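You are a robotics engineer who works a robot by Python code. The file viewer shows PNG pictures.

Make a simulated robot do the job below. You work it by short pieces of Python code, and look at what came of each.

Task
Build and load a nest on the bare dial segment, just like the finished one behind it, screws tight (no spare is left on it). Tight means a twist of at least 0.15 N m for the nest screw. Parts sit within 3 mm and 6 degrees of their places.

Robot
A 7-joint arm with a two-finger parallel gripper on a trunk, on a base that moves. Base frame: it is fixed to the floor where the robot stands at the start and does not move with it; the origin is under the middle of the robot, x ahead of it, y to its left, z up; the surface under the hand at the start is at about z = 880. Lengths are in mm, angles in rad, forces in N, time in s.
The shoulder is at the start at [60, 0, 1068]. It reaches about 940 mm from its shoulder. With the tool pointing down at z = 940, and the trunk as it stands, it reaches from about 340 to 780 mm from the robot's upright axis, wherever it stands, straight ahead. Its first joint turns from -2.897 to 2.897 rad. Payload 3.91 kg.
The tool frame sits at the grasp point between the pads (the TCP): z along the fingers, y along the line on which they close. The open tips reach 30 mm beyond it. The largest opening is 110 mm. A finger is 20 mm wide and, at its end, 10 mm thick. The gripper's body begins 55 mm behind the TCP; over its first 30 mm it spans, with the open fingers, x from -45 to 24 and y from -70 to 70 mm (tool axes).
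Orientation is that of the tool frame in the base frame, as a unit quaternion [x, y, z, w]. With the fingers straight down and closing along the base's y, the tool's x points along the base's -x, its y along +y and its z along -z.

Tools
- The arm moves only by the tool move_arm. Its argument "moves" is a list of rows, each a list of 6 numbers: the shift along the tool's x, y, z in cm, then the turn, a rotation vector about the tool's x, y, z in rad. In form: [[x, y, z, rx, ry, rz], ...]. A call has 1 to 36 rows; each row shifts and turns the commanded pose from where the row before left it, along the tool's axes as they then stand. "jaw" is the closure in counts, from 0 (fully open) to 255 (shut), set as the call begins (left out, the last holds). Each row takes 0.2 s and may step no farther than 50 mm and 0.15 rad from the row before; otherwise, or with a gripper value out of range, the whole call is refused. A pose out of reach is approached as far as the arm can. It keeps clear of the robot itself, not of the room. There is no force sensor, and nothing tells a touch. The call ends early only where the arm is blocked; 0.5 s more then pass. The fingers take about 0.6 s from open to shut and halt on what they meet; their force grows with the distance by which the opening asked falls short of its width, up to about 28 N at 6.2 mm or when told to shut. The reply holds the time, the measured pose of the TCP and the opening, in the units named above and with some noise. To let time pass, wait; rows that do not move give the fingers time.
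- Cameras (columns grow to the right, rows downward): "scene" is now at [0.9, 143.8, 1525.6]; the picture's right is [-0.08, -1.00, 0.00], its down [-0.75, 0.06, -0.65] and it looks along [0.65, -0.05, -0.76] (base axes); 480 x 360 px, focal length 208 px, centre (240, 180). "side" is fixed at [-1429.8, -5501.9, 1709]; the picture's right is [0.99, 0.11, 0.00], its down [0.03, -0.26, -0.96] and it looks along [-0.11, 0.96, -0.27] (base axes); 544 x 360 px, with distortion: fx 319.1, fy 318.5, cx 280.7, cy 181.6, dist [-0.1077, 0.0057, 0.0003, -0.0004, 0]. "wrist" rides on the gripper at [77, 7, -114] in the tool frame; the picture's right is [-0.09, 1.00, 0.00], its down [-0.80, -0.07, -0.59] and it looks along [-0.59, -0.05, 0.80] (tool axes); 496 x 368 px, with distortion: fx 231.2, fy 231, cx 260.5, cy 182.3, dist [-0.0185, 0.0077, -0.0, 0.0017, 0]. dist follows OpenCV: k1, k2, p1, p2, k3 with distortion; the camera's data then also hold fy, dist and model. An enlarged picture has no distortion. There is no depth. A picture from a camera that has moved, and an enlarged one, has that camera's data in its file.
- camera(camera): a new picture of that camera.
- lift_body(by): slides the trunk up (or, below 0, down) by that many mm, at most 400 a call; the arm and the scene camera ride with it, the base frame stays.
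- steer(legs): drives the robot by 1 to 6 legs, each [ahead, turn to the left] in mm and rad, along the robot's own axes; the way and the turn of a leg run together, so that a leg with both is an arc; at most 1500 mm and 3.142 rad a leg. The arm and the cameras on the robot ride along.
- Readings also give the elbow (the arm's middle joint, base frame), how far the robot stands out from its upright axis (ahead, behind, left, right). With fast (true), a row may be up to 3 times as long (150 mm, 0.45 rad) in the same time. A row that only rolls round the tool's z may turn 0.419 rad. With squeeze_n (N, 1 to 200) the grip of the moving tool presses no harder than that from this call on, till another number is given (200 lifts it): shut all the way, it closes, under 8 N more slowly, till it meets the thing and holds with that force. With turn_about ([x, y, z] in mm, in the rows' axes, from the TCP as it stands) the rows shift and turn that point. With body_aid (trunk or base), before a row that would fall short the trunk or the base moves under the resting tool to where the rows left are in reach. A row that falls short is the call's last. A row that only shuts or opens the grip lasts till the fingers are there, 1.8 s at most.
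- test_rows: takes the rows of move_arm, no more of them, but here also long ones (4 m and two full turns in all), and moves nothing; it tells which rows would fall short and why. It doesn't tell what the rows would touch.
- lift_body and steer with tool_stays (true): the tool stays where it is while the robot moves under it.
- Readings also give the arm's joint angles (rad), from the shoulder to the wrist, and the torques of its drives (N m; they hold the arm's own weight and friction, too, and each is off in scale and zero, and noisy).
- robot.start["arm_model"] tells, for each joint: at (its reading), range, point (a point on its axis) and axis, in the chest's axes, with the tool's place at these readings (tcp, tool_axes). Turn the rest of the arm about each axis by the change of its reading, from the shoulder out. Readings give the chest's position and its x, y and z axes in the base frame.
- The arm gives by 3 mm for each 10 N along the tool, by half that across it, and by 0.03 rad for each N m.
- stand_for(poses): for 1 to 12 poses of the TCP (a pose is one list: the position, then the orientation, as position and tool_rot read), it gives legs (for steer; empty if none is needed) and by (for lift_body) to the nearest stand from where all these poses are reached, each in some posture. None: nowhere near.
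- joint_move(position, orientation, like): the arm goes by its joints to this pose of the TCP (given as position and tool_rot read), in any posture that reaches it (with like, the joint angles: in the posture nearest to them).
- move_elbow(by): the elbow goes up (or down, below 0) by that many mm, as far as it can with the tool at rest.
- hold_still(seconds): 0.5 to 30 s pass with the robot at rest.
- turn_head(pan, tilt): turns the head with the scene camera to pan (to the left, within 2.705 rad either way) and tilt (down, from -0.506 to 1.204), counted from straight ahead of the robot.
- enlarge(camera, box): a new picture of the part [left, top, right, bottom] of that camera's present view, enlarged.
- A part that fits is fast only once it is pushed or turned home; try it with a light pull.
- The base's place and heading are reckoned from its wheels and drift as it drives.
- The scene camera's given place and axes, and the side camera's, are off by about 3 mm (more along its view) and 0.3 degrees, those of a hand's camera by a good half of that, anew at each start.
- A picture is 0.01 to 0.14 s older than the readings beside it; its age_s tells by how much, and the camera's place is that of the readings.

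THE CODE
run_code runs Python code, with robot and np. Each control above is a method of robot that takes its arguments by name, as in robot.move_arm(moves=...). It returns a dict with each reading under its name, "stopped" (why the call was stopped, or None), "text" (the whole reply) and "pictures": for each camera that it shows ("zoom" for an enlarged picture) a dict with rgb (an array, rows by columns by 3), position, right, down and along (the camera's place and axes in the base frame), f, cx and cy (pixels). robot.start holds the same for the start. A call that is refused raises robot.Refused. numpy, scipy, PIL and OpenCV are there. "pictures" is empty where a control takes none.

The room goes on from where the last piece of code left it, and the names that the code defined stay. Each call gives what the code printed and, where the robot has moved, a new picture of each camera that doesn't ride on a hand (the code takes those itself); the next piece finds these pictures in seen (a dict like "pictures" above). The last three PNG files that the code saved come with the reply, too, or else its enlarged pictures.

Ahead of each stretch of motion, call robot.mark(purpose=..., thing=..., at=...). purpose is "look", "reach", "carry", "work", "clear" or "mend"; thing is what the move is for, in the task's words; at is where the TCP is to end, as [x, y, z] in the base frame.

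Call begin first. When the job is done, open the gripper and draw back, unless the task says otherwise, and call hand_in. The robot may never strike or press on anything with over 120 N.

Request:
begin()

```text
The code runs in /workdir/runs/start0.
time: 0.0
position: [313.9, -176.3, 1122.6]
tool_rot: [0.0, 1.0, 0.001, 0.001]
width: 110.2
joint angles: [0.449, -0.159, -0.138, 2.183, -0.024, 1.115, -0.574]
joint torques: [0.26, -6.81, 1.38, -8.34, 0.08, 0.05, 0.04]
elbow: [36.7, 7.0, 1447.1]
trunk travel left (down, up): [-513.0, 97.0]
robot x, y, heading: [2.2, 0.2, -0.002]
stands out: [370.0, 250.0, 258.0, 258.0]
chest position: [0.2, 0.5, 1066.4]
chest axes: [[1.0, 0.0, 0.0], [0.0, 1.0, 0.0], [0.0, 0.0, 1.0]]
head pan, tilt: [-0.08, 0.859]
at 0 s; pictures: scene, side
```

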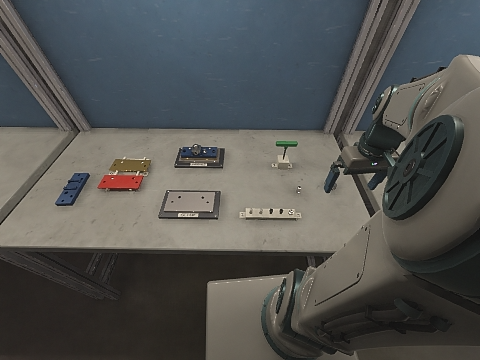

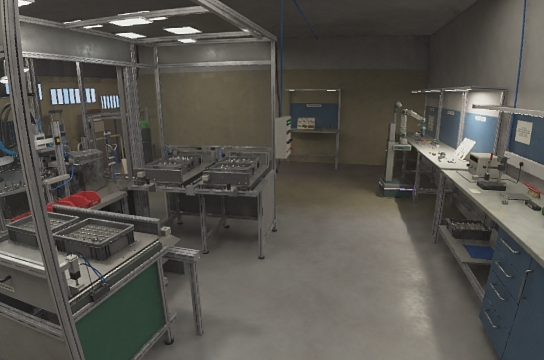

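```python
from PIL import Image
import cv2, json
def save(p,name):
    Image.fromarray(np.asarray(p['rgb']).astype(np.uint8)).save(name)
print({k:(v if k not in('pictures','text') else None) for k,v in robot.start.items()})
Z={}
for n,b in dict(fin=[165,130,235,182],bare=[150,177,230,232],rack=[232,176,312,236]).items():
    r=robot.enlarge(camera='scene',box=b); p=r['pictures']['zoom']; Z[n]=p; save(p,n+'.png'); print(n,p['rgb'].shape,{k:v for k,v in p.items() if k!='rgb'})
```

```text
{'stopped': None, 'text': None, 'time': 0.0, 'position': [313.9, -176.3, 1122.6], 'tool_rot': [0.0, 1.0, 0.001, 0.001], 'width': 110.2, 'joint angles': [0.449, -0.159, -0.138, 2.183, -0.024, 1.115, -0.574], 'joint torques': [0.26, -6.81, 1.38, -8.34, 0.08, 0.05, 0.04], 'elbow': [36.7, 7.0, 1447.1], 'trunk travel left (down, up)': [-513.0, 97.0], 'robot x, y, heading': [2.2, 0.2, -0.002], 'stands out': [370.0, 250.0, 258.0, 258.0], 'chest position': [0.2, 0.5, 1066.4], 'chest axes': [[1.0, 0.0, 0.0], [0.0, 1.0, 0.0], [0.0, 0.0, 1.0]], 'head pan, tilt': [-0.08, 0.859], 'pictures': None, 'arm_model': {'at': [0.44855, -0.15848, -0.13788, 2.18393, -0.02426, 1.11492, -0.57404], 'range': [[-2.86234, 2.86234], [-1.46608, 2.05949], [-2.56563, 2.56563], [0.03491, 2.56563], [-2.86234, 2.86234], [-2.00713, 2.00713], [-3.00197, 3.00197]], 'point': [[60.0, 0.0, -159.9], [60.0, 0.0, 0.1], [43.8, 7.8, 112.6], [37.0, 5.2, 381.2], [134.9, -59.2, 365.8], [314.4, -175.2, 261.0], [314.3, -175.2, 191.0]], 'axis': [[0.0, 0.0, -1.0], [0.4337, 0.9011, 0.0], [-0.1422, 0.0684, 0.9875], [0.5518, 0.8337, 0.0217], [0.7539, -0.4875, -0.4404], [0.543, 0.8397, 0.0], [-0.0001, 0.0, -1.0]], 'slides': [False, False, False, False, False, False, False], 'tcp': [314.3, -175.2, 56.0], 'tool_axes': [[-1.0, 0.0, 0.0001], [0.0, 1.0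, 0.0], [-0.0001, 0.0, -1.0]]}}
fin (360, 480, 3) {'position': array([9.0000e-01, 1.4380e+02, 1.5256e+03]), 'right': array([-0.0808, -0.9967,  0.    ]), 'down': array([-0.7547,  0.0611, -0.6532]), 'along': array([ 0.6511, -0.0528, -0.7572]), 'f': 1424.6, 'cx': 514.3, 'cy': 344.6, 'age_s': 0.038}
bare (360, 480, 3) {'position': array([9.0000e-01, 1.4380e+02, 1.5256e+03]), 'right': array([-0.0808, -0.9967,  0.    ]), 'down': array([-0.7547,  0.0611, -0.6532]), 'along': array([ 0.6511, -0.0528, -0.7572]), 'f': 1246.5, 'cx': 540.0, 'cy': 33.0, 'age_s': 0.038}
rack (360, 480, 3) {'position': array([9.0000e-01, 1.4380e+02, 1.5256e+03]), 'right': array([-0.0808, -0.9967,  0.    ]), 'down': array([-0.7547,  0.0611, -0.6532]), 'along': array([ 0.6511, -0.0528, -0.7572]), 'f': 1246.5, 'cx': 48.0, 'cy': 24.0, 'age_s': 0.038}
at 0 s; pictures: fin.png, bare.png, rack.png
```

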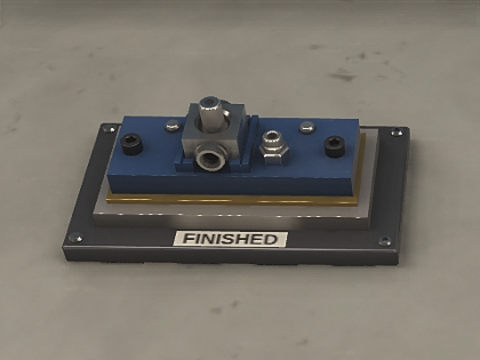

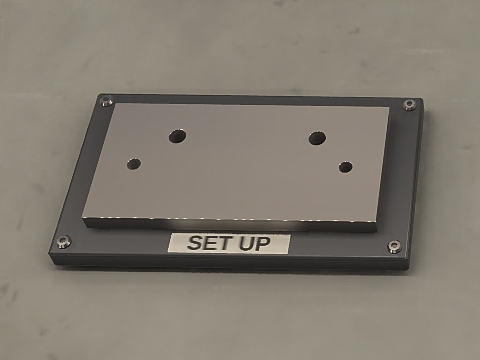

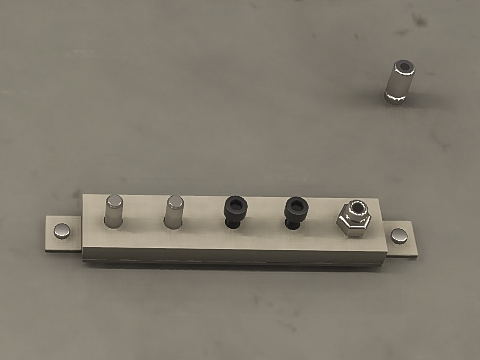

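```python
for n,b in dict(left=[45,150,125,210],shims=[90,145,160,198],key=[255,128,315,173]).items():
    r=robot.enlarge(camera='scene',box=b); p=r['pictures']['zoom']; Z[n]=p; save(p,n+'.png'); print(n,p['rgb'].shape,{k:v for k,v in p.items() if k!='rgb'})
```

```text
left (360, 480, 3) {'position': array([9.0000e-01, 1.4380e+02, 1.5256e+03]), 'right': array([-0.0808, -0.9967,  0.    ]), 'down': array([-0.7547,  0.0611, -0.6532]), 'along': array([ 0.6511, -0.0528, -0.7572]), 'f': 1246.5, 'cx': 1170.0, 'cy': 180.0, 'age_s': 0.038}
shims (360, 480, 3) {'position': array([9.0000e-01, 1.4380e+02, 1.5256e+03]), 'right': array([-0.0808, -0.9967,  0.    ]), 'down': array([-0.7547,  0.0611, -0.6532]), 'along': array([ 0.6511, -0.0528, -0.7572]), 'f': 1411.2, 'cx': 1021.1, 'cy': 237.7, 'age_s': 0.038}
key (360, 480, 3) {'position': array([9.0000e-01, 1.4380e+02, 1.5256e+03]), 'right': array([-0.0808, -0.9967,  0.    ]), 'down': array([-0.7547,  0.0611, -0.6532]), 'along': array([ 0.6511, -0.0528, -0.7572]), 'f': 1662.0, 'cx': -120.0, 'cy': 416.0, 'age_s': 0.038}
at 0 s; pictures: left.png, shims.png, key.png
```

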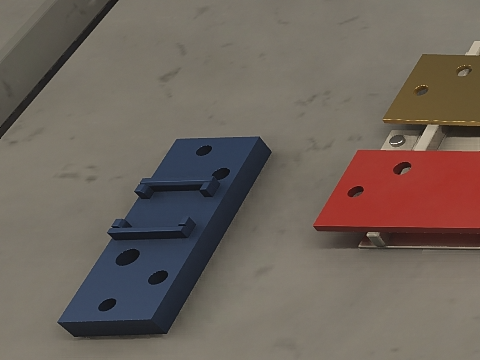

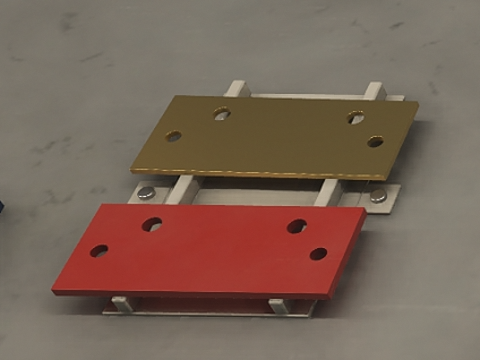

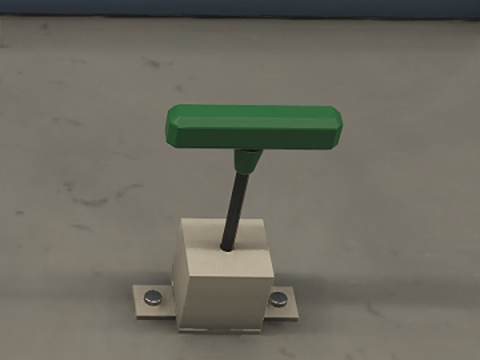

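```python
def zoom(n,b,cam='scene',up=2):
    r=robot.enlarge(camera=cam,box=b); p=r['pictures']['zoom']; Z[n]=p
    im=Image.fromarray(np.asarray(p['rgb']).astype(np.uint8))
    im=im.resize((im.width*up,im.height*up),Image.BICUBIC); im.save(n+'.png')
    return p
zoom('fin2',[178,137,220,168.5])
zoom('right',[280,130,400,220])
zoom('all',[0,60,400,360])
```

```text
at 0 s; pictures: fin2.png, right.png, all.png
```

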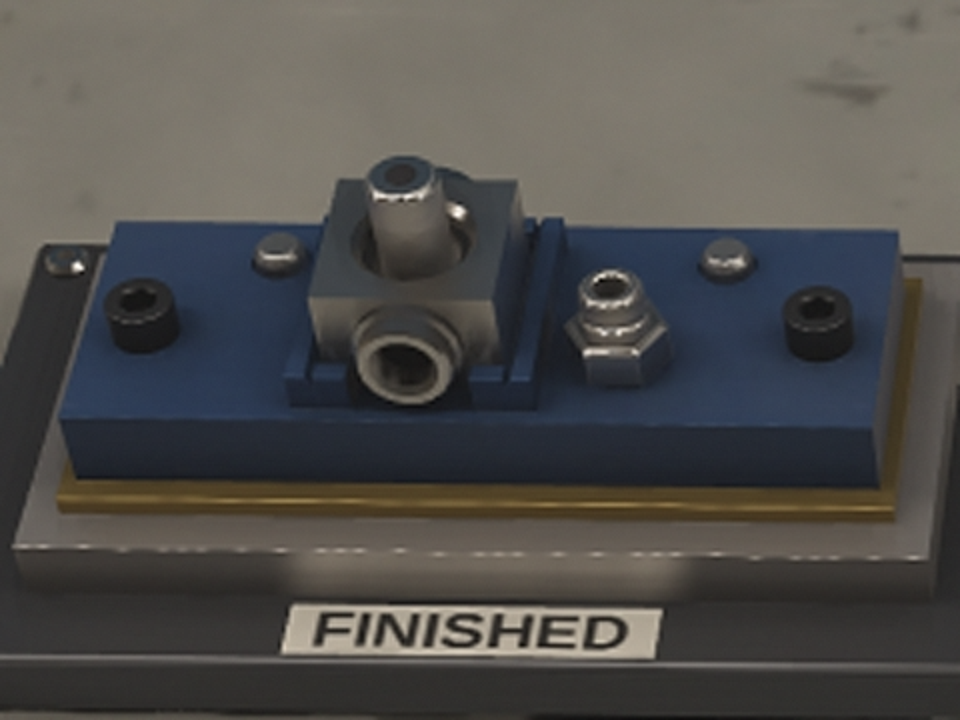

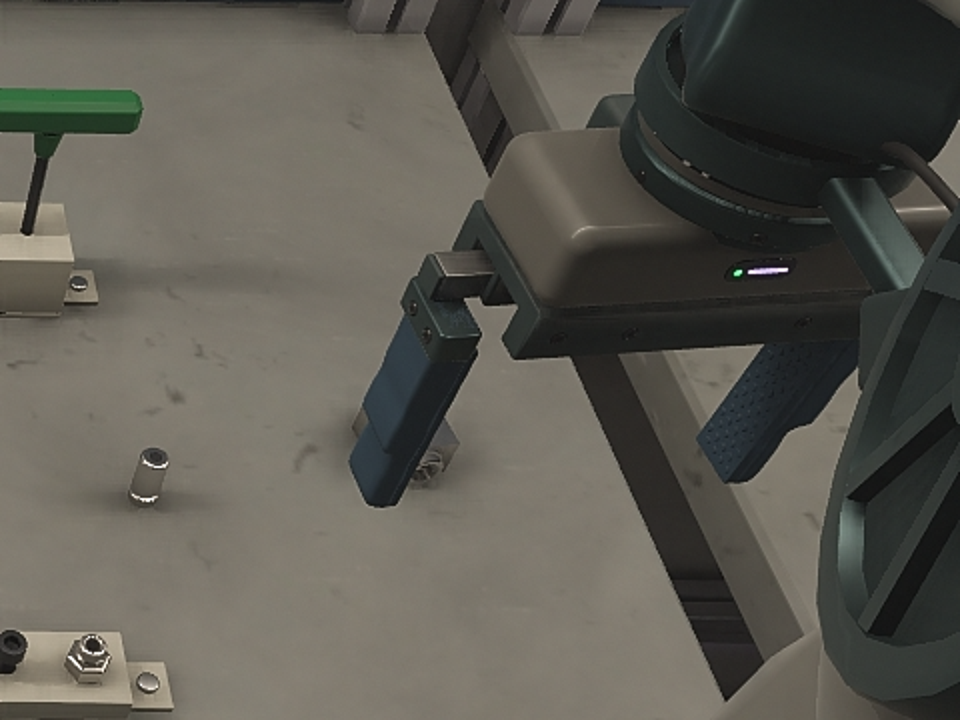

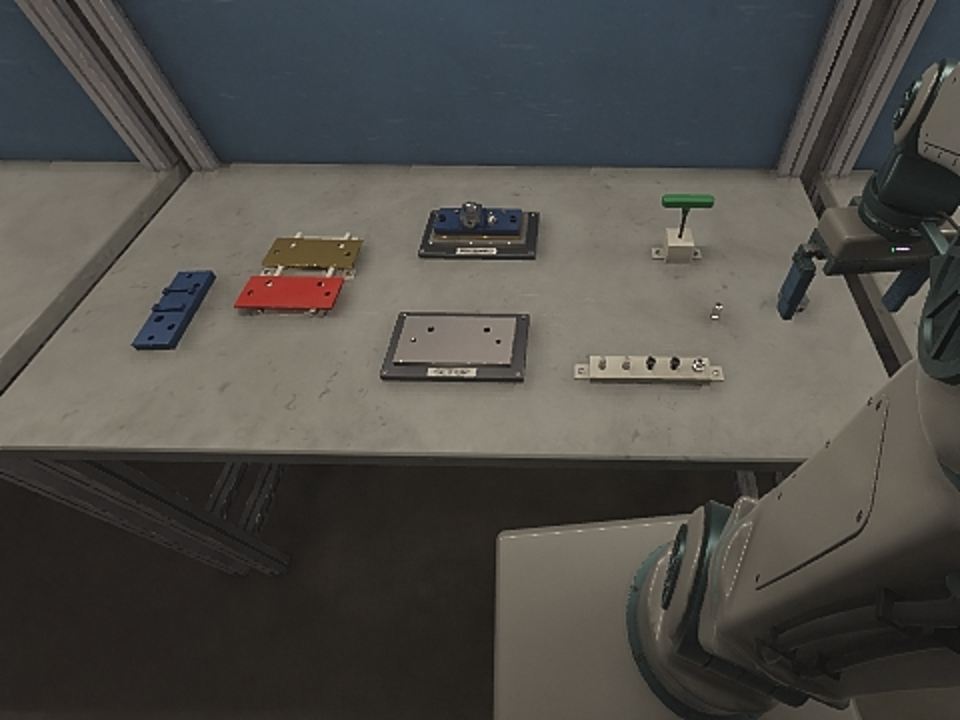

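```python
r=robot.camera(camera='wrist'); W0=r['pictures']['wrist']
print({k:v for k,v in W0.items() if k!='rgb'}); print(r['text'])
im=Image.fromarray(W0['rgb']).resize((992,736),Image.BICUBIC); im.save('w0.png')
def ray(p,u,v):
    d=np.array(p['along'])+np.array(p['right'])*(u-p['cx'])/p['f']+np.array(p['down'])*(v-p['cy'])/p.get('fy',p['f'])
    return np.array(p['position'],float),d/np.linalg.norm(d)
def atz(p,u,v,z):
    o,d=ray(p,u,v); return o+d*(z-o[2])/d[2]
def proj(p,X):
    d=np.array(X,float)-np.array(p['position'])
    w=d@np.array(p['along'])
    return np.array([p['cx']+p['f']*(d@np.array(p['right']))/w,p['cy']+p.get('fy',p['f'])*(d@np.array(p['down']))/w])
np.set_printoptions(precision=2,suppress=True)
for n,pts in dict(bare=[(49,262),(408,270),(423,97),(98,95),(177,135),(317,138),(133,163),(345,167),(83,217),(376,221),(389,107),(112,104)],rack=[(114,200),(175,200),(236,205),(296,206),(357,207),(403,67),(395,100),(82,260),(386,263)],left=[(74,335),(166,333),(271,152)],key=[(178,333),(262,333),(254,125)],shims=[(103,313),(310,317),(132,171),(391,177),(418,102),(175,96)],fin=[(64,259),(398,264)]).items():
    for q in pts: print(n,q,atz(Z[n],*q,880),atz(Z[n],*q,900))
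```

```text
{'position': array([ 239.3, -168.7, 1237.9]), 'right': array([8.800e-02, 9.961e-01, 1.000e-04]), 'down': array([ 0.8003, -0.0707,  0.5955]), 'along': array([ 0.5932, -0.0523, -0.8034]), 'f': 231.2, 'cx': 260.5, 'cy': 182.3, 'fy': 231.0, 'dist': array([-0.0185,  0.0077, -0.    ,  0.0017,  0.    ]), 'model': 'radial', 'age_s': 0.029}
taken
bare (49, 262) [401.48 402.15 880.  ] [389.07 394.14 900.  ]
bare (408, 270) [378.98 190.95 880.  ] [367.26 189.48 900.  ]
bare (423, 97) [507.05 179.63 880.  ] [491.37 178.52 900.  ]
bare (98, 95) [525.93 392.05 880.  ] [509.67 384.36 900.  ]
bare (177, 135) [488.99 336.89 880.  ] [473.87 330.91 900.  ]
bare (317, 138) [479.39 247.65 880.  ] [464.57 244.44 900.  ]
bare (133, 163) [469.28 362.05 880.  ] [454.77 355.29 900.  ]
bare (345, 167) [455.48 229.39 880.  ] [441.4  226.74 900.  ]
bare (83, 217) [431.48 387.06 880.  ] [418.14 379.52 900.  ]
bare (376, 221) [414.27 209.85 880.  ] [401.46 207.81 900.  ]
bare (389, 107) [500.59 201.85 880.  ] [485.11 200.05 900.  ]
bare (112, 104) [517.65 381.84 880.  ] [501.64 374.47 900.  ]
rack (114, 200) [411.52  70.12 880.  ] [398.8  72.4 900. ]
rack (175, 200) [408.52  33.05 880.  ] [395.89  36.48 900.  ]
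rack (236, 205) [401.97  -3.39 880.  ] [389.55   1.17 900.  ]
rack (296, 206) [398.32 -39.59 880.  ] [386.01 -33.91 900.  ]
rack (357, 207) [394.63 -76.35 880.  ] [382.43 -69.53 900.  ]
rack (403, 67) [ 499.39 -133.2   880.  ] [ 483.94 -124.62  900.  ]
rack (395, 100) [ 472.81 -120.7   880.  ] [ 458.19 -112.5   900.  ]
rack (82, 260) [371.76  93.66 880.  ] [360.27  95.21 900.  ]
rack (386, 263) [355.35 -83.98 880.  ] [344.37 -76.93 900.  ]
left (74, 335) [484.7 783.8 880. ] [469.71 763.98 900.  ]
left (166, 333) [481.64 727.81 880.  ] [466.75 709.72 900.  ]
left (271, 152) [632.41 721.7  880.  ] [612.85 703.8  900.  ]
key (178, 333) [601.7  -65.19 880.  ] [583.09 -58.72 900.  ]
key (262, 333) [ 598.06 -110.08  880.  ] [ 579.56 -102.21  900.  ]
key (254, 125) [ 769.25 -145.23  880.  ] [ 745.45 -136.27  900.  ]
shims (103, 313) [541.63 631.96 880.  ] [524.88 616.83 900.  ]
shims (310, 317) [528.99 512.07 880.  ] [512.63 500.66 900.  ]
shims (132, 171) [656.59 652.46 880.  ] [636.28 636.7  900.  ]
shims (391, 177) [638.12 488.78 880.  ] [618.38 478.09 900.  ]
shims (418, 102) [705.83 485.28 880.  ] [683.99 474.7  900.  ]
shims (175, 96) [724.64 646.61 880.  ] [702.22 631.04 900.  ]
fin (64, 259) [650.13 376.32 880.  ] [630.02 369.11 900.  ]
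fin (398, 264) [628.71 166.31 880.  ] [609.26 165.61 900.  ]
at 0 s; pictures: w0.png
```

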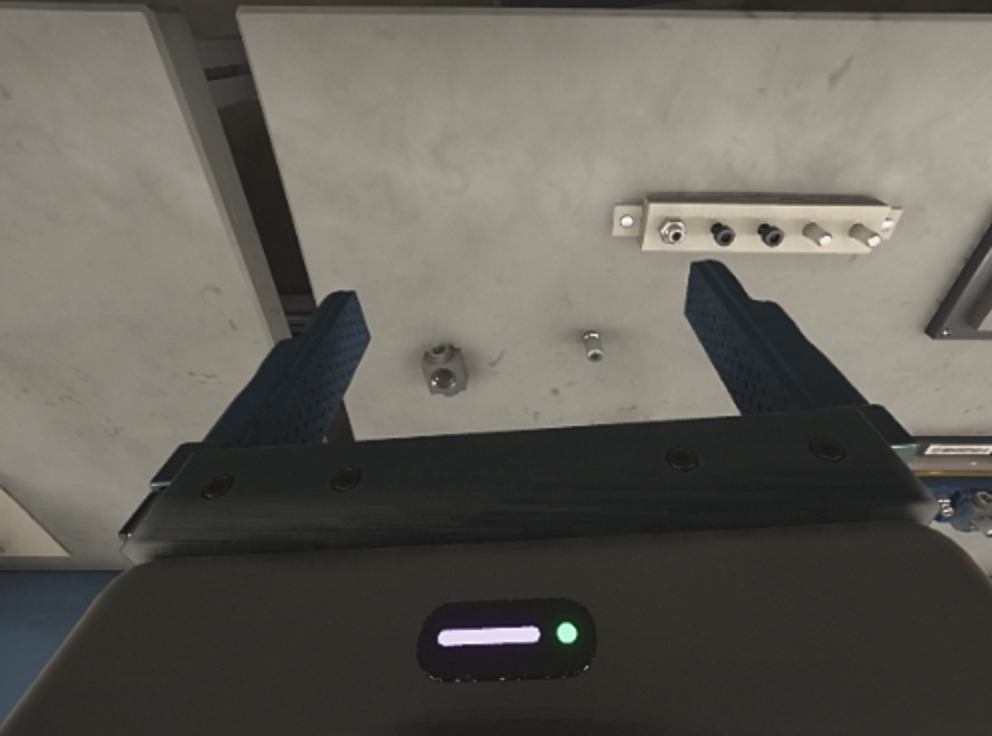

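```python
zoom('w_body',[197,165,247,202.5],'wrist')
zoom('w_rack',[300,62,460,182],'wrist')
zoom('w_ins',[272,155,322,192.5],'wrist')
for n in ['w_body','w_rack','w_ins']: print({k:v for k,v in Z[n].items() if k!='rgb'},Z[n]['rgb'].shape)
```

```text
{'position': array([ 239.3, -168.7, 1237.9]), 'right': array([0.09, 1.  , 0.  ]), 'down': array([ 0.8 , -0.07,  0.6 ]), 'along': array([ 0.59, -0.05, -0.8 ]), 'f': 2270.9, 'cx': 626.8, 'cy': 170.1, 'age_s': 0.029} (369, 496, 3)
{'position': array([ 239.3, -168.7, 1237.9]), 'right': array([0.09, 1.  , 0.  ]), 'down': array([ 0.8 , -0.07,  0.6 ]), 'along': array([ 0.59, -0.05, -0.8 ]), 'f': 704.7, 'cx': -118.1, 'cy': 369.8, 'age_s': 0.029} (369, 496, 3)
{'position': array([ 239.3, -168.7, 1237.9]), 'right': array([0.09, 1.  , 0.  ]), 'down': array([ 0.8 , -0.07,  0.6 ]), 'along': array([ 0.59, -0.05, -0.8 ]), 'f': 2270.9, 'cx': -110.8, 'cy': 268.2, 'age_s': 0.029} (369, 496, 3)
at 0 s; pictures: w_body.png, w_rack.png, w_ins.png
```

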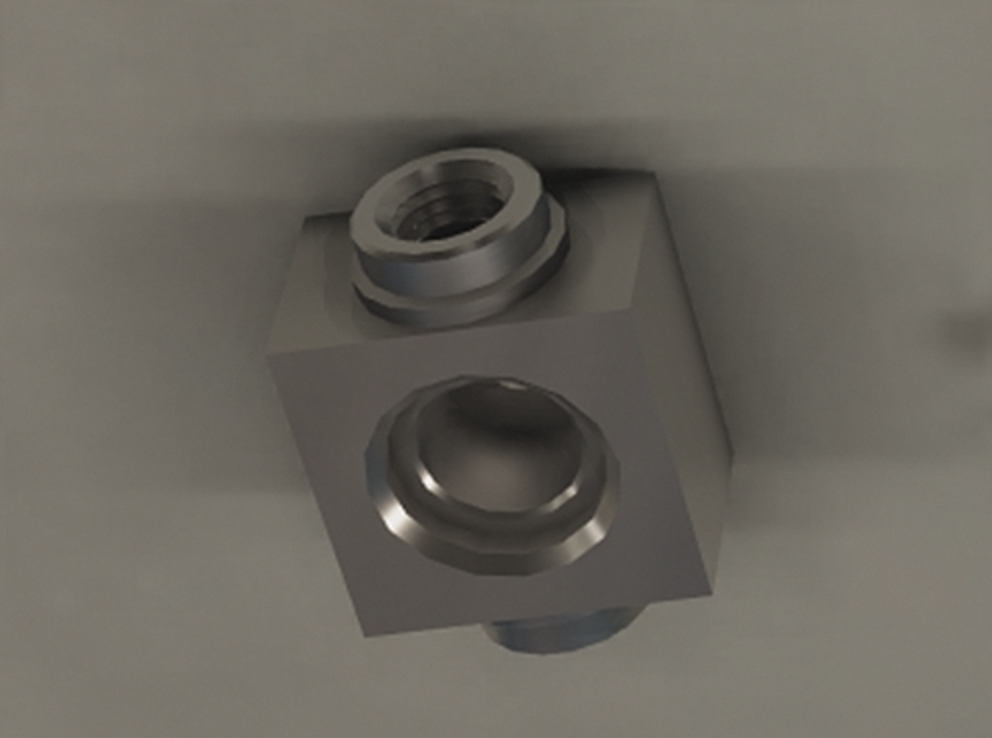

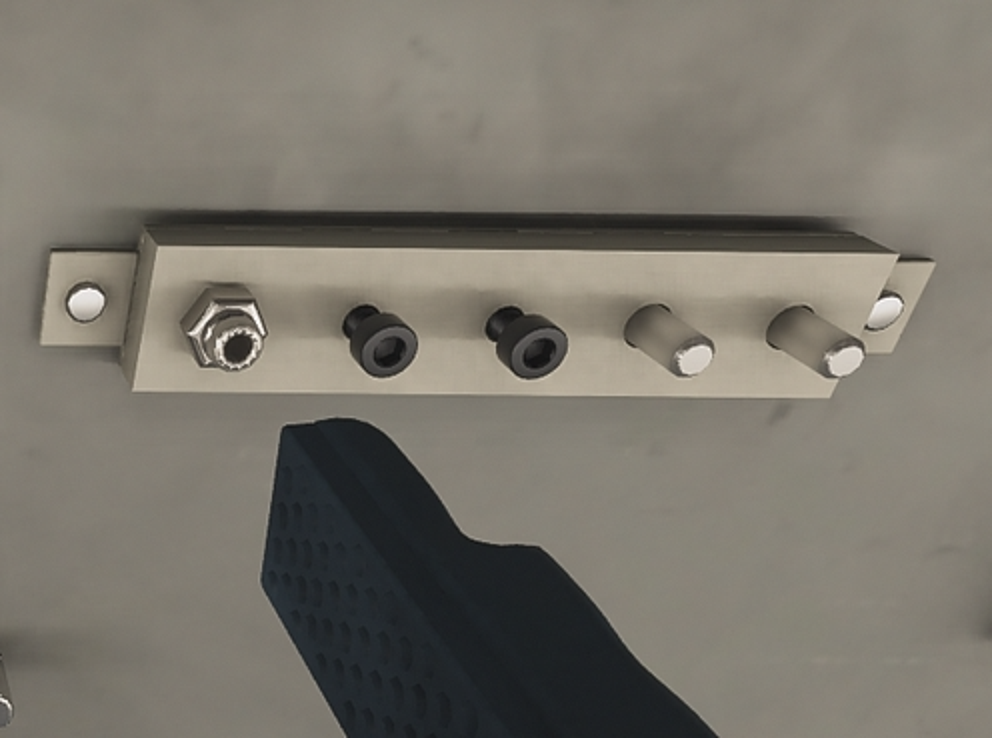

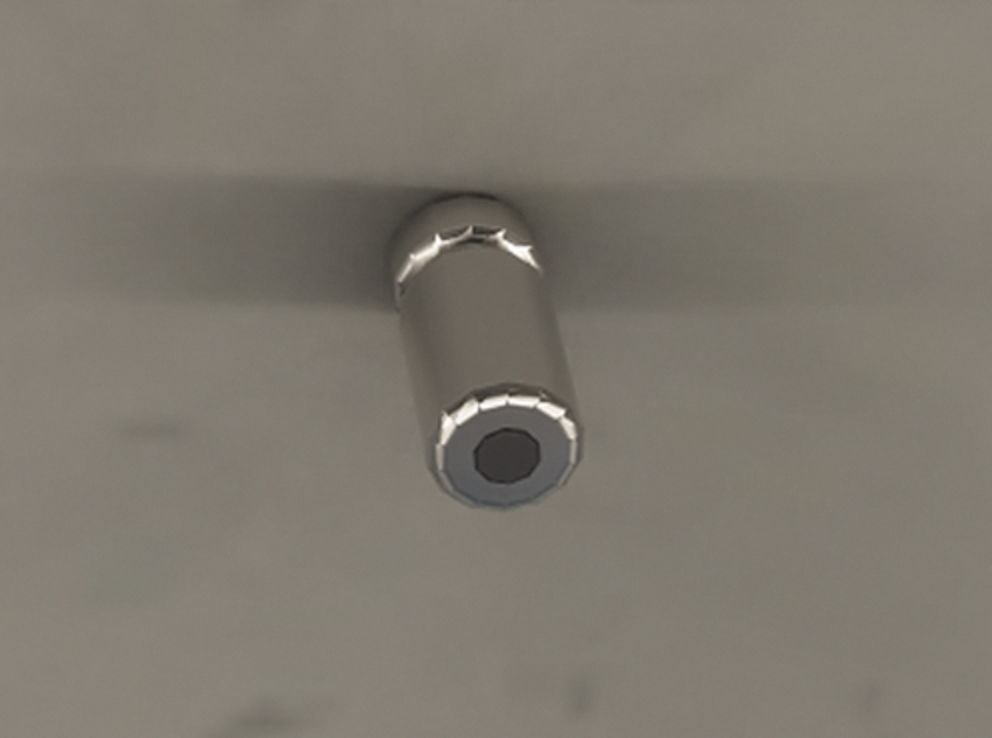

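```python
def tri(*obs):
    A=np.zeros((3,3));b=np.zeros(3);R=[]
    for p,u,v in obs:
        o,d=ray(p,u,v);M=np.eye(3)-np.outer(d,d);A+=M;b+=M@o;R.append((o,M))
    X=np.linalg.solve(A,b)
    return X,[round(float(np.linalg.norm(M@(X-o))),2) for o,M in R]
S=Z['rack'];Wr=Z['w_rack']
for n,a,b in [('dowelL',(114,200.5),(846,361)),('dowelR',(175.5,201),(694,359)),('scr1',(236.5,204.5),(539,351)),('scr2',(296.5,205.5),(389,351)),('fit',(358,207),(238,349)),('rivR',(399.5,235.5),(87,302)),('rivL',(61.5,230.5),(886,311)),('top front R',(387,251),(157,245)),('top front L',(82,247),(899,253)),('top back R',(378,198),(133,390)),('top back L',(83,194),(831,398)),('tab front R',(417,255),(50,250))]:
    print(n,*tri((S,*a),(Wr,b[0]/2,b[1]/2)))
print('ins',*tri((S,403.5,66.5),(Z['w_ins'],507/2,456/2)))
zoom('rack2',[238,194,278,224]);zoom('rack3',[266,180,318,219])
zoom('bare2',[156,182,228,226])
```

```text
dowelL [387.39  74.46 917.62] [0.12, 0.12]
dowelR [384.33  39.18 916.93] [0.15, 0.15]
scr1 [380.7    3.96 913.94] [0.43, 0.43]
scr2 [378.29 -30.83 912.24] [0.44, 0.44]
fit [375.17 -66.41 910.97] [0.47, 0.47]
rivR [372.   -96.77 880.38] [0.69, 0.69]
rivL [389.57 104.26 885.35] [0.1, 0.1]
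top front R [355.51 -82.65 891.75] [1.02, 1.02]
top front L [370.98  94.01 895.78] [0.18, 0.18]
top back R [391.72 -86.3  892.24] [0.57, 0.57]
top back L [406.74  89.99 896.83] [0.21, 0.21]
tab front R [ 360.08 -105.55  875.65] [1.38, 1.38]
ins [ 482.91 -123.99  902.7 ] [0.54, 0.54]
at 0 s; pictures: rack2.png, rack3.png, bare2.png
```

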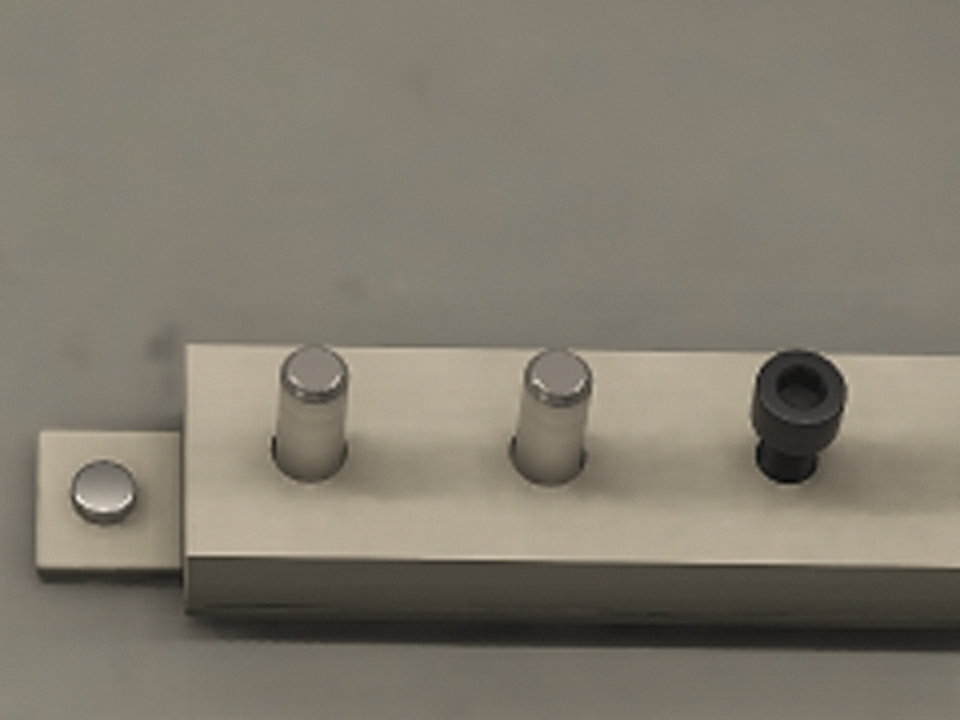

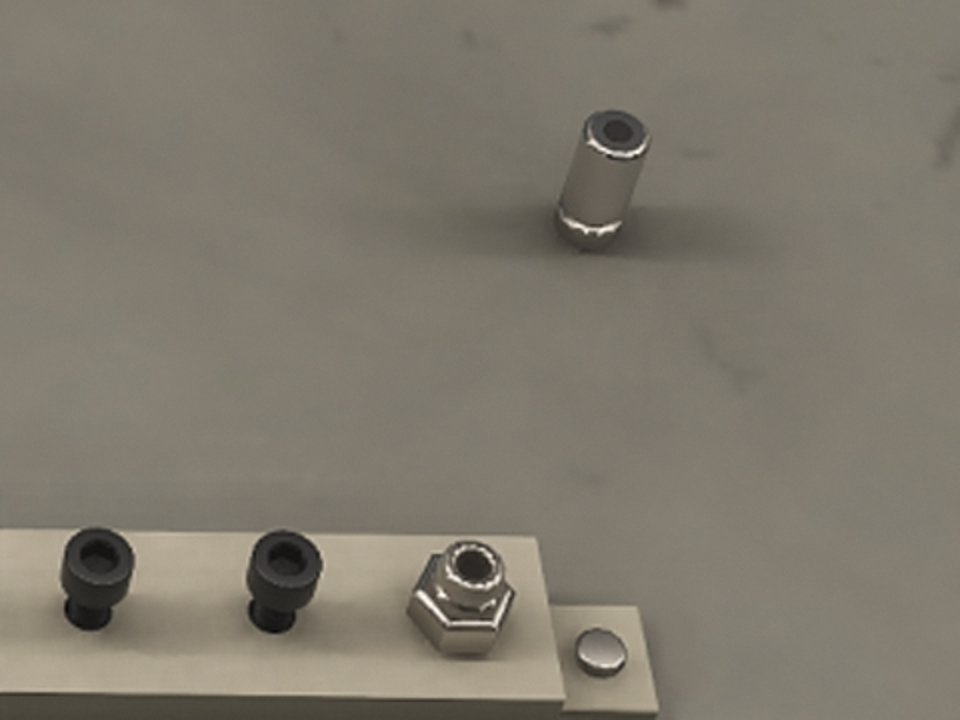

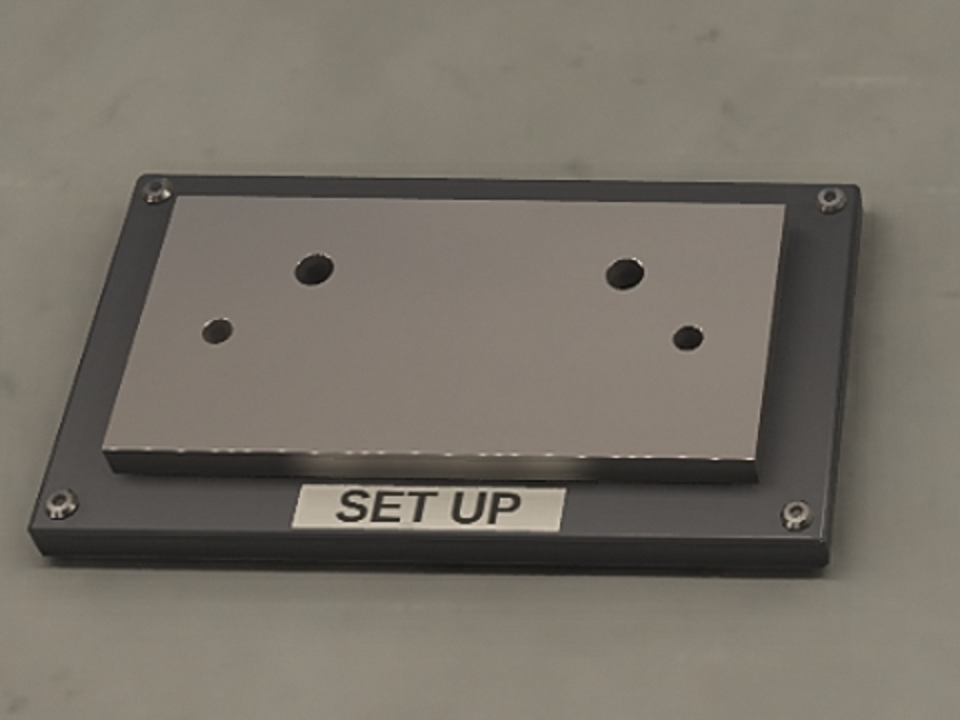

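```python
zoom('side1',[360,90,500,210],'side')
zoom('under',[0,220,400,360])
S0=robot.start['pictures']['scene']
for q in [(0,246),(200,250),(330,253),(78,131),(335,131),(92,128)]: print(q,atz(S0,*q,880))
for z in (200,250,300,350,400,450): print(z,atz(S0,208,281,z),atz(S0,300,274,z))
for q in [(118,297),(100,297)]: print('leg',atz(S0,*q,0))
from scipy.spatial.transform import Rotation as Rot
def Rdown(yaw):  # yaw about base z from the default (tool x=-X, y=+Y)
    return Rot.from_euler('z',yaw)*Rot.from_quat([0,1,0,0])
poses=[list(p)+list(Rdown(y).as_quat()) for p,y in [((548,738,905),0),((548,738,1000),0),((660,555,910),-1.57),((450,290,930),0),((450,290,1050),0),((385,74,930),0),((375,-66,930),0),((480,-245,905),0),((605,-85,1000),0),((605,-85,1100),0)]]
print(robot.stand_for(poses=poses)['text'])
```

```text
(0, 246) [338.68 891.85 880.  ]
(200, 250) [273.36 249.26 880.  ]
(330, 253) [ 230.55 -159.16  880.  ]
(78, 131) [955.7  903.54 880.  ]
(335, 131) [ 848.74 -415.85  880.  ]
(92, 128) [976.79 841.64 880.  ]
200 [366.9  304.63 200.  ] [ 361.52 -250.28  200.  ]
250 [353.1  298.56 250.  ] [ 347.92 -235.42  250.  ]
300 [339.29 292.49 300.  ] [ 334.32 -220.55  300.  ]
350 [325.49 286.43 350.  ] [ 320.71 -205.69  350.  ]
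400 [311.68 280.36 400.  ] [ 307.11 -190.83  400.  ]
450 [297.88 274.29 450.  ] [ 293.51 -175.96  450.  ]
leg [371.95 912.4    0.  ]
leg [ 381.44 1029.48    0.  ]
legs: [[0.0, 0.983], [270.4, 0.0], [0.0, -0.983]]
by: -100.0
at 0 s; pictures: scene, side, side1.png, under.png
```

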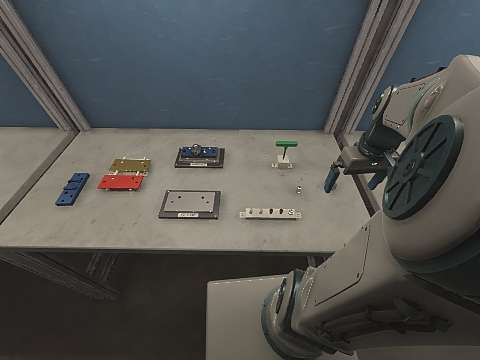

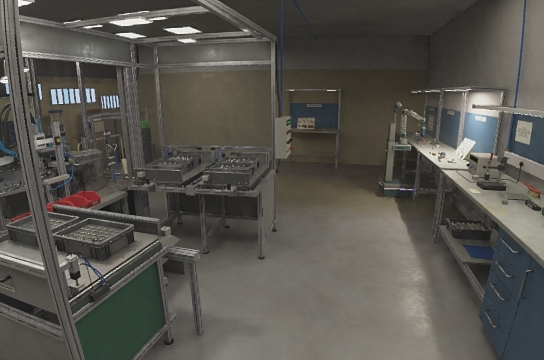

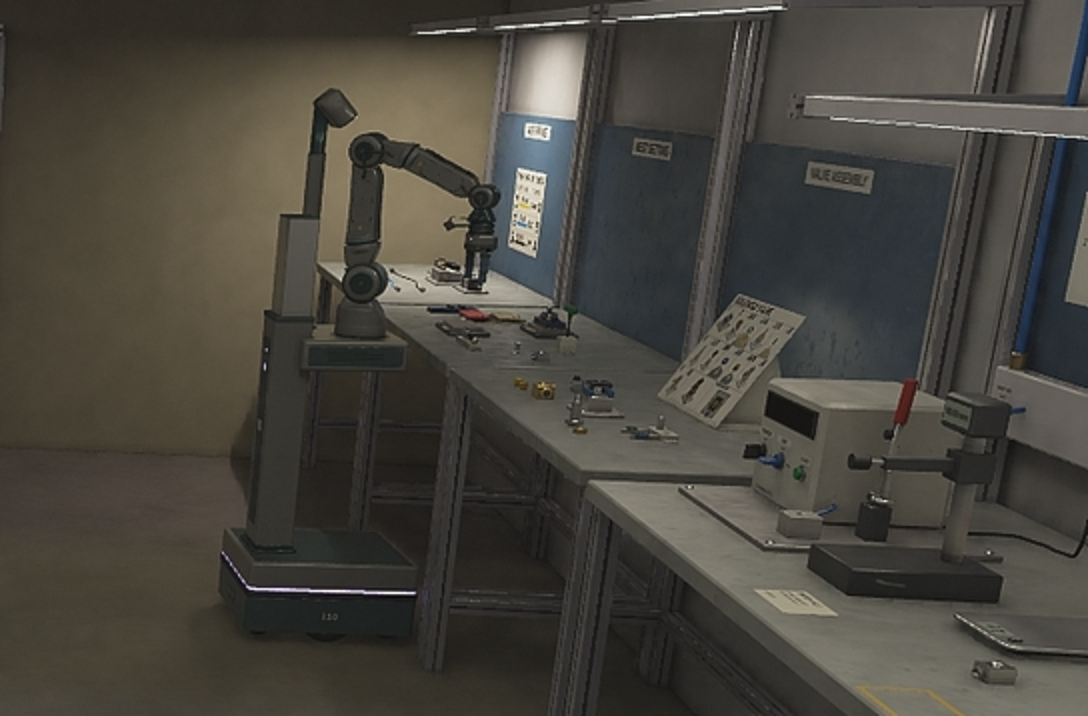

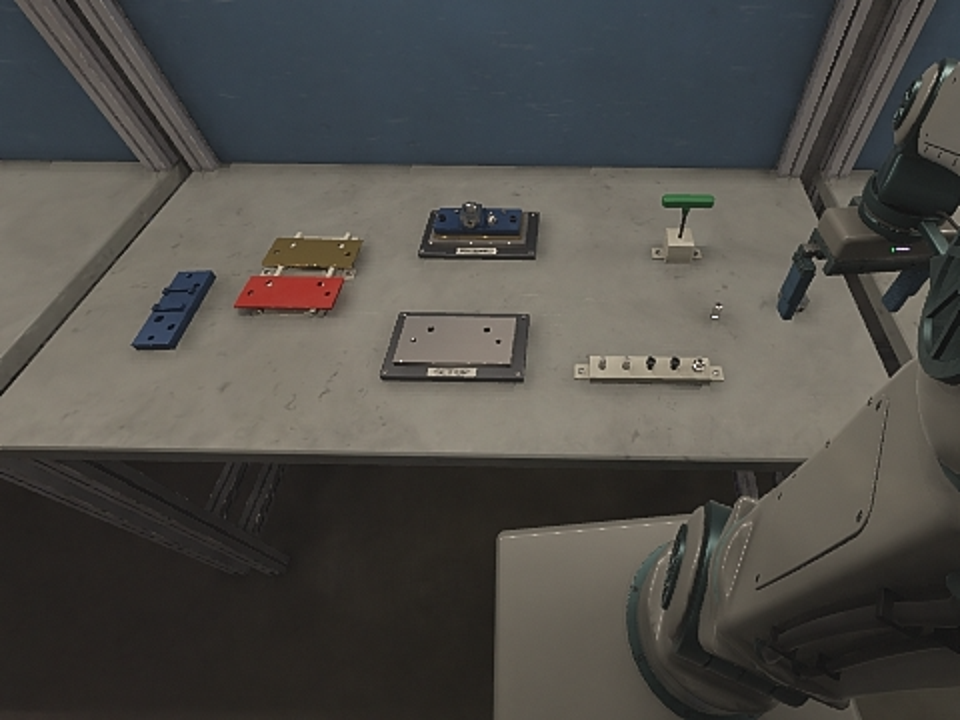

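```python
def aty(p,u,v,y):
    o,d=ray(p,u,v); return o+d*(y-o[1])/d[1]
for y in (-200,-100):
    for q in [(404,343),(404,370),(303,343),(416,570),(222,530),(360,335)]: print(y,q,aty(Z['side1'],q[0]/2,q[1]/2,y))
for z in (820,840,860): print(z,atz(S0,208,281,z),atz(S0,280,275,z),atz(S0,205,359,z))
def sim(legs,pts):
    x=y=h=0;out=[]
    for a,t in legs:
        for i in range(50):
            hm=h+t/100; x+=a/50*np.cos(hm); y+=a/50*np.sin(hm); h+=t/50
            c,s=np.cos(h),np.sin(h)
            out.append([ (247+0.103*(y+s*p[0]+c*p[1])-(x+c*p[0]-s*p[1]))*0.995 for p in pts])
    return (x,y,h),np.min(out,0)
from scipy.optimize import fsolve
for th in (0.8,0.9,1.0,1.1):
    def f(v):
        (x,y,h),_=sim([[-v[0],-th],[0,2*th-0.1],[v[1],-th]],[(0,0)]); return [x-15,y-270]
    v=fsolve(f,[300,300]); L=[[-v[0],-th],[0,2*th-0.1],[v[1],-th]]
    print(np.array(L).tolist(),sim(L,[(195,230),(195,-230),(195,-130)]))
```

```text
-200 (404, 343) [ 118.67 -200.    921.07]
-200 (404, 370) [ 126.98 -200.    842.76]
-200 (303, 343) [-162.64 -200.    916.25]
-200 (416, 570) [ 224.88 -200.    244.29]
-200 (222, 530) [-345.31 -200.    350.62]
-200 (360, 335) [  -5.78 -200.    942.13]
-100 (404, 343) [ 147.87 -100.    906.21]
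-100 (404, 370) [ 156.34 -100.    826.42]
-100 (303, 343) [-138.74 -100.    901.29]
-100 (416, 570) [ 256.09 -100.    216.67]
-100 (222, 530) [-324.86 -100.    325.  ]
-100 (360, 335) [  21.08 -100.    927.66]
820 [195.72 229.41 820.  ] [195.05  -1.04 820.  ] [  8.71 233.46 820.  ]
840 [190.2  226.98 840.  ] [189.55   3.07 840.  ] [  8.49 230.91 840.  ]
860 [184.68 224.55 860.  ] [184.05   7.18 860.  ] [  8.27 228.37 860.  ]
[[-404.2016328865166, -0.8], [0.0, 1.5], [405.82746766538, -0.8]] ((np.float64(15.00000000000011), np.float64(270.00000000000017), -0.10000000000000032), array([64.07, 39.59, 48.24]))
[[-358.36119561893344, -0.9], [0.0, 1.7], [360.03128151842975, -0.9]] ((np.float64(14.999999999999927), np.float64(269.99999999999994), -0.10000000000000024), array([64.07, 39.1 , 47.56]))
[[-323.3166474336005, -1.0], [0.0, 1.9], [325.03874911702883, -1.0]] ((np.float64(15.000000000000128), np.float64(269.99999999999994), -0.10000000000000041), array([64.07, 38.83, 47.09]))
[[-295.85623450787216, -1.1], [0.0, 2.1], [297.63902148179477, -1.1]] ((np.float64(15.000000000000018), np.float64(269.9999999999999), -0.10000000000000045), array([64.07, 38.71, 46.77]))
at 0 s; pictures: none, as the robot has not moved
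```

```python
robot.mark(purpose='reach',thing='dowel pin (stand from which all parts are in reach)',at=[310,64,1122])
r=robot.steer(legs=[[-323,-1.0],[0,1.9],[325,-1.0]])
print(r['text'])
```

```text
time: 10.1
position: [307.8, 33.8, 1123.5]
tool_rot: [0.078, 0.997, 0.0, 0.0]
width: 110.2
joint angles: [0.449, -0.159, -0.14, 2.183, -0.024, 1.115, -0.576]
joint torques: [0.25, -7.34, 0.93, -7.97, 0.02, -0.1, 0.02]
elbow: [65.7, 254.1, 1448.6]
trunk travel left (down, up): [-513.0, 97.0]
robot x, y, heading: [30.7, 254.3, -0.158]
stands out: [369.0, 258.0, 258.0, 258.0]
chest position: [25.7, 256.2, 1066.7]
chest axes: [[0.9881, -0.154, 0.0003], [0.154, 0.9881, -0.0001], [-0.0003, 0.0002, 1.0]]
head pan, tilt: [-0.08, 0.859]
at 10 s; pictures: scene, side
```

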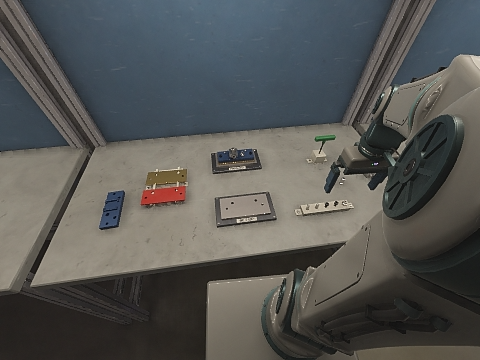

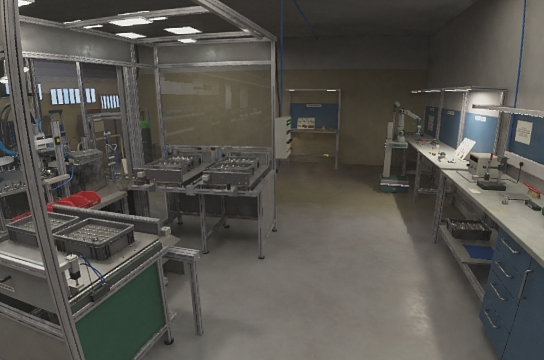

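```python
S1=seen['scene']; print({k:v for k,v in S1.items() if k!='rgb'})
def wpic(n):
    r=robot.camera(camera='wrist'); p=r['pictures']['wrist']; Z[n]=p
    Image.fromarray(p['rgb']).resize((992,736),Image.BICUBIC).save(n+'.png'); return r
r=wpic('w1'); print(r.keys()); print({k:v for k,v in Z['w1'].items() if k!='rgb'})
zoom('s1_bare',[208,180,284,237]);zoom('s1_rack',[292,182,360,233])
```

```text
{'position': array([  48.5,  398.6, 1525.6]), 'right': array([-0.23, -0.97,  0.  ]), 'down': array([-0.74,  0.18, -0.65]), 'along': array([ 0.64, -0.15, -0.76]), 'f': 207.8, 'cx': 240.0, 'cy': 180.0, 'age_s': 0.031}
dict_keys(['stopped', 'text', 'taken', 'pictures'])
{'position': array([ 234.5,   52.9, 1237.4]), 'right': array([0.24, 0.97, 0.  ]), 'down': array([ 0.78, -0.19,  0.59]), 'along': array([ 0.58, -0.14, -0.8 ]), 'f': 231.2, 'cx': 260.5, 'cy': 182.3, 'fy': 231.0, 'dist': array([-0.02,  0.01, -0.  ,  0.  ,  0.  ]), 'model': 'radial', 'age_s': 0.023}
at 10 s; pictures: w1.png, s1_bare.png, s1_rack.png
```

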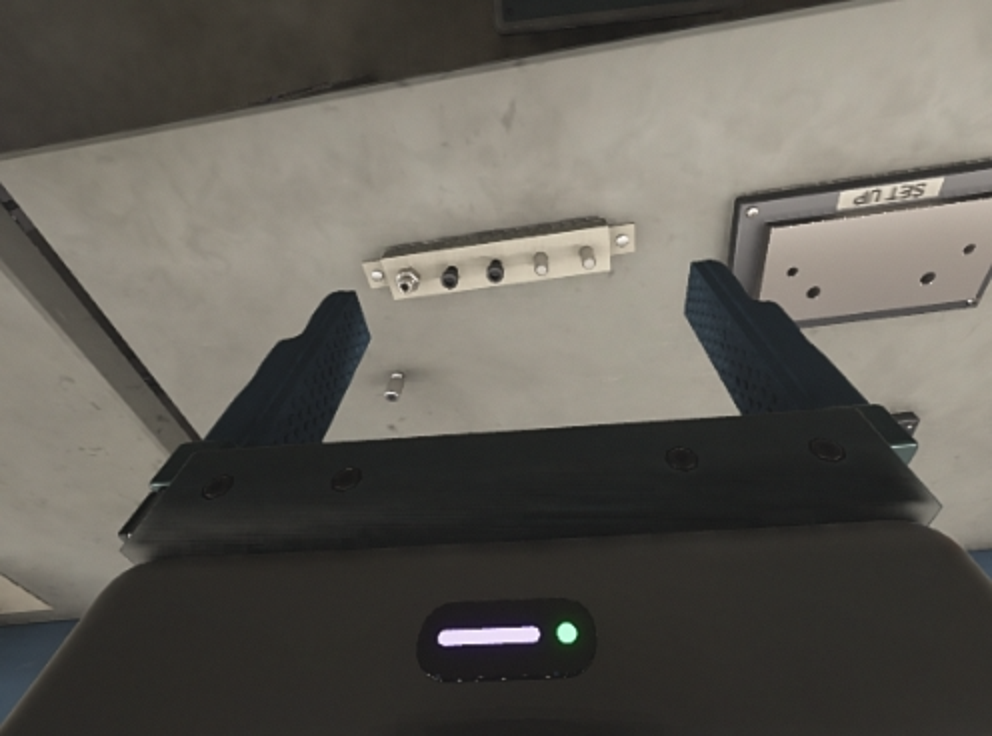

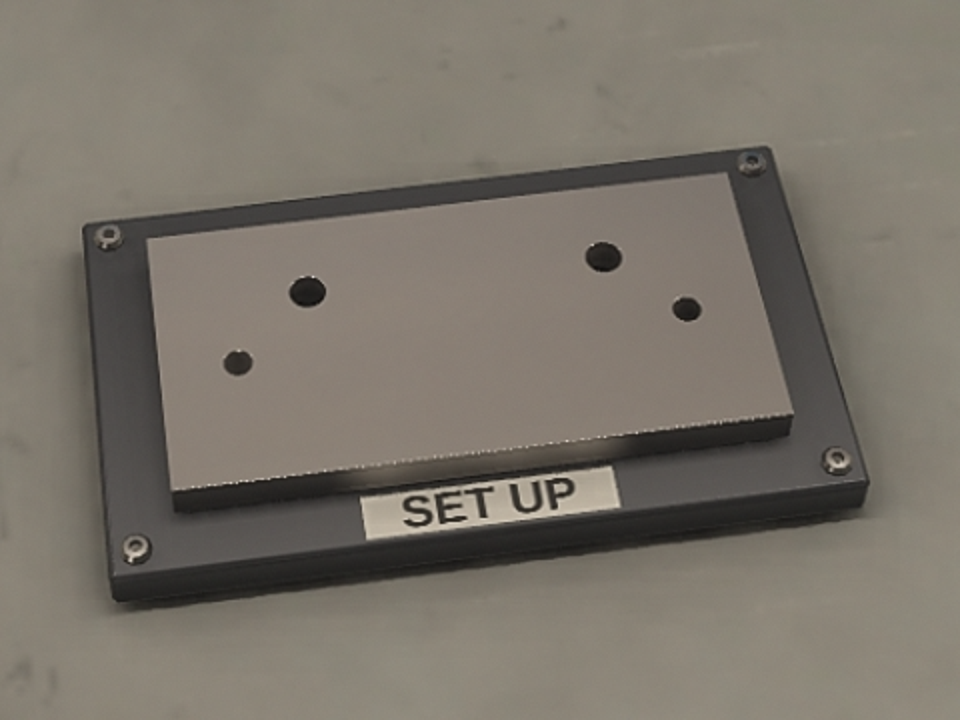

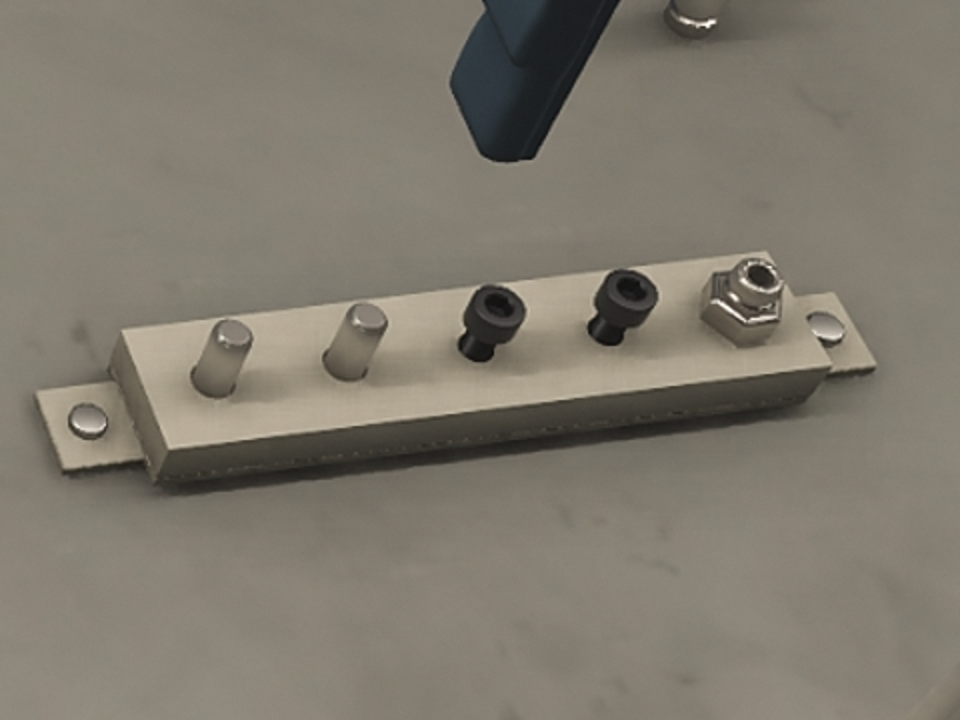

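```python
for i in range(4):
    p=robot.camera(camera='wrist')['pictures']['wrist']; print(p['position'].tolist(),p['right'].tolist(),p['down'].tolist(),p['along'].tolist())
    p=robot.camera(camera='scene')['pictures']['scene']; print('  s',p['position'].tolist(),p['right'].tolist(),p['along'].tolist())
zoom('w1_rack',[178,78,322,185],'wrist');zoom('w1_bare',[360,72,496,173],'wrist')
```

```text
[234.5, 52.9, 1237.4] [0.2405, 0.9707, 0.0004] [0.7808, -0.1938, 0.594] [0.5767, -0.1425, -0.8045]
  s [48.5, 398.6, 1525.6] [-0.2333, -0.9724, 0.0001] [0.6354, -0.1526, -0.757]
[234.5, 52.9, 1237.4] [0.2405, 0.9707, 0.0004] [0.7808, -0.1938, 0.594] [0.5767, -0.1425, -0.8045]
  s [48.5, 398.6, 1525.6] [-0.2333, -0.9724, 0.0001] [0.6354, -0.1526, -0.757]
[234.5, 52.9, 1237.4] [0.2405, 0.9707, 0.0004] [0.7808, -0.1938, 0.594] [0.5767, -0.1425, -0.8045]
  s [48.5, 398.6, 1525.6] [-0.2333, -0.9724, 0.0001] [0.6354, -0.1526, -0.757]
[234.5, 52.9, 1237.4] [0.2405, 0.9707, 0.0004] [0.7808, -0.1938, 0.594] [0.5767, -0.1425, -0.8045]
  s [48.5, 398.6, 1525.6] [-0.2333, -0.9724, 0.0001] [0.6354, -0.1526, -0.757]
at 10 s; pictures: w1_rack.png, w1_bare.png
```

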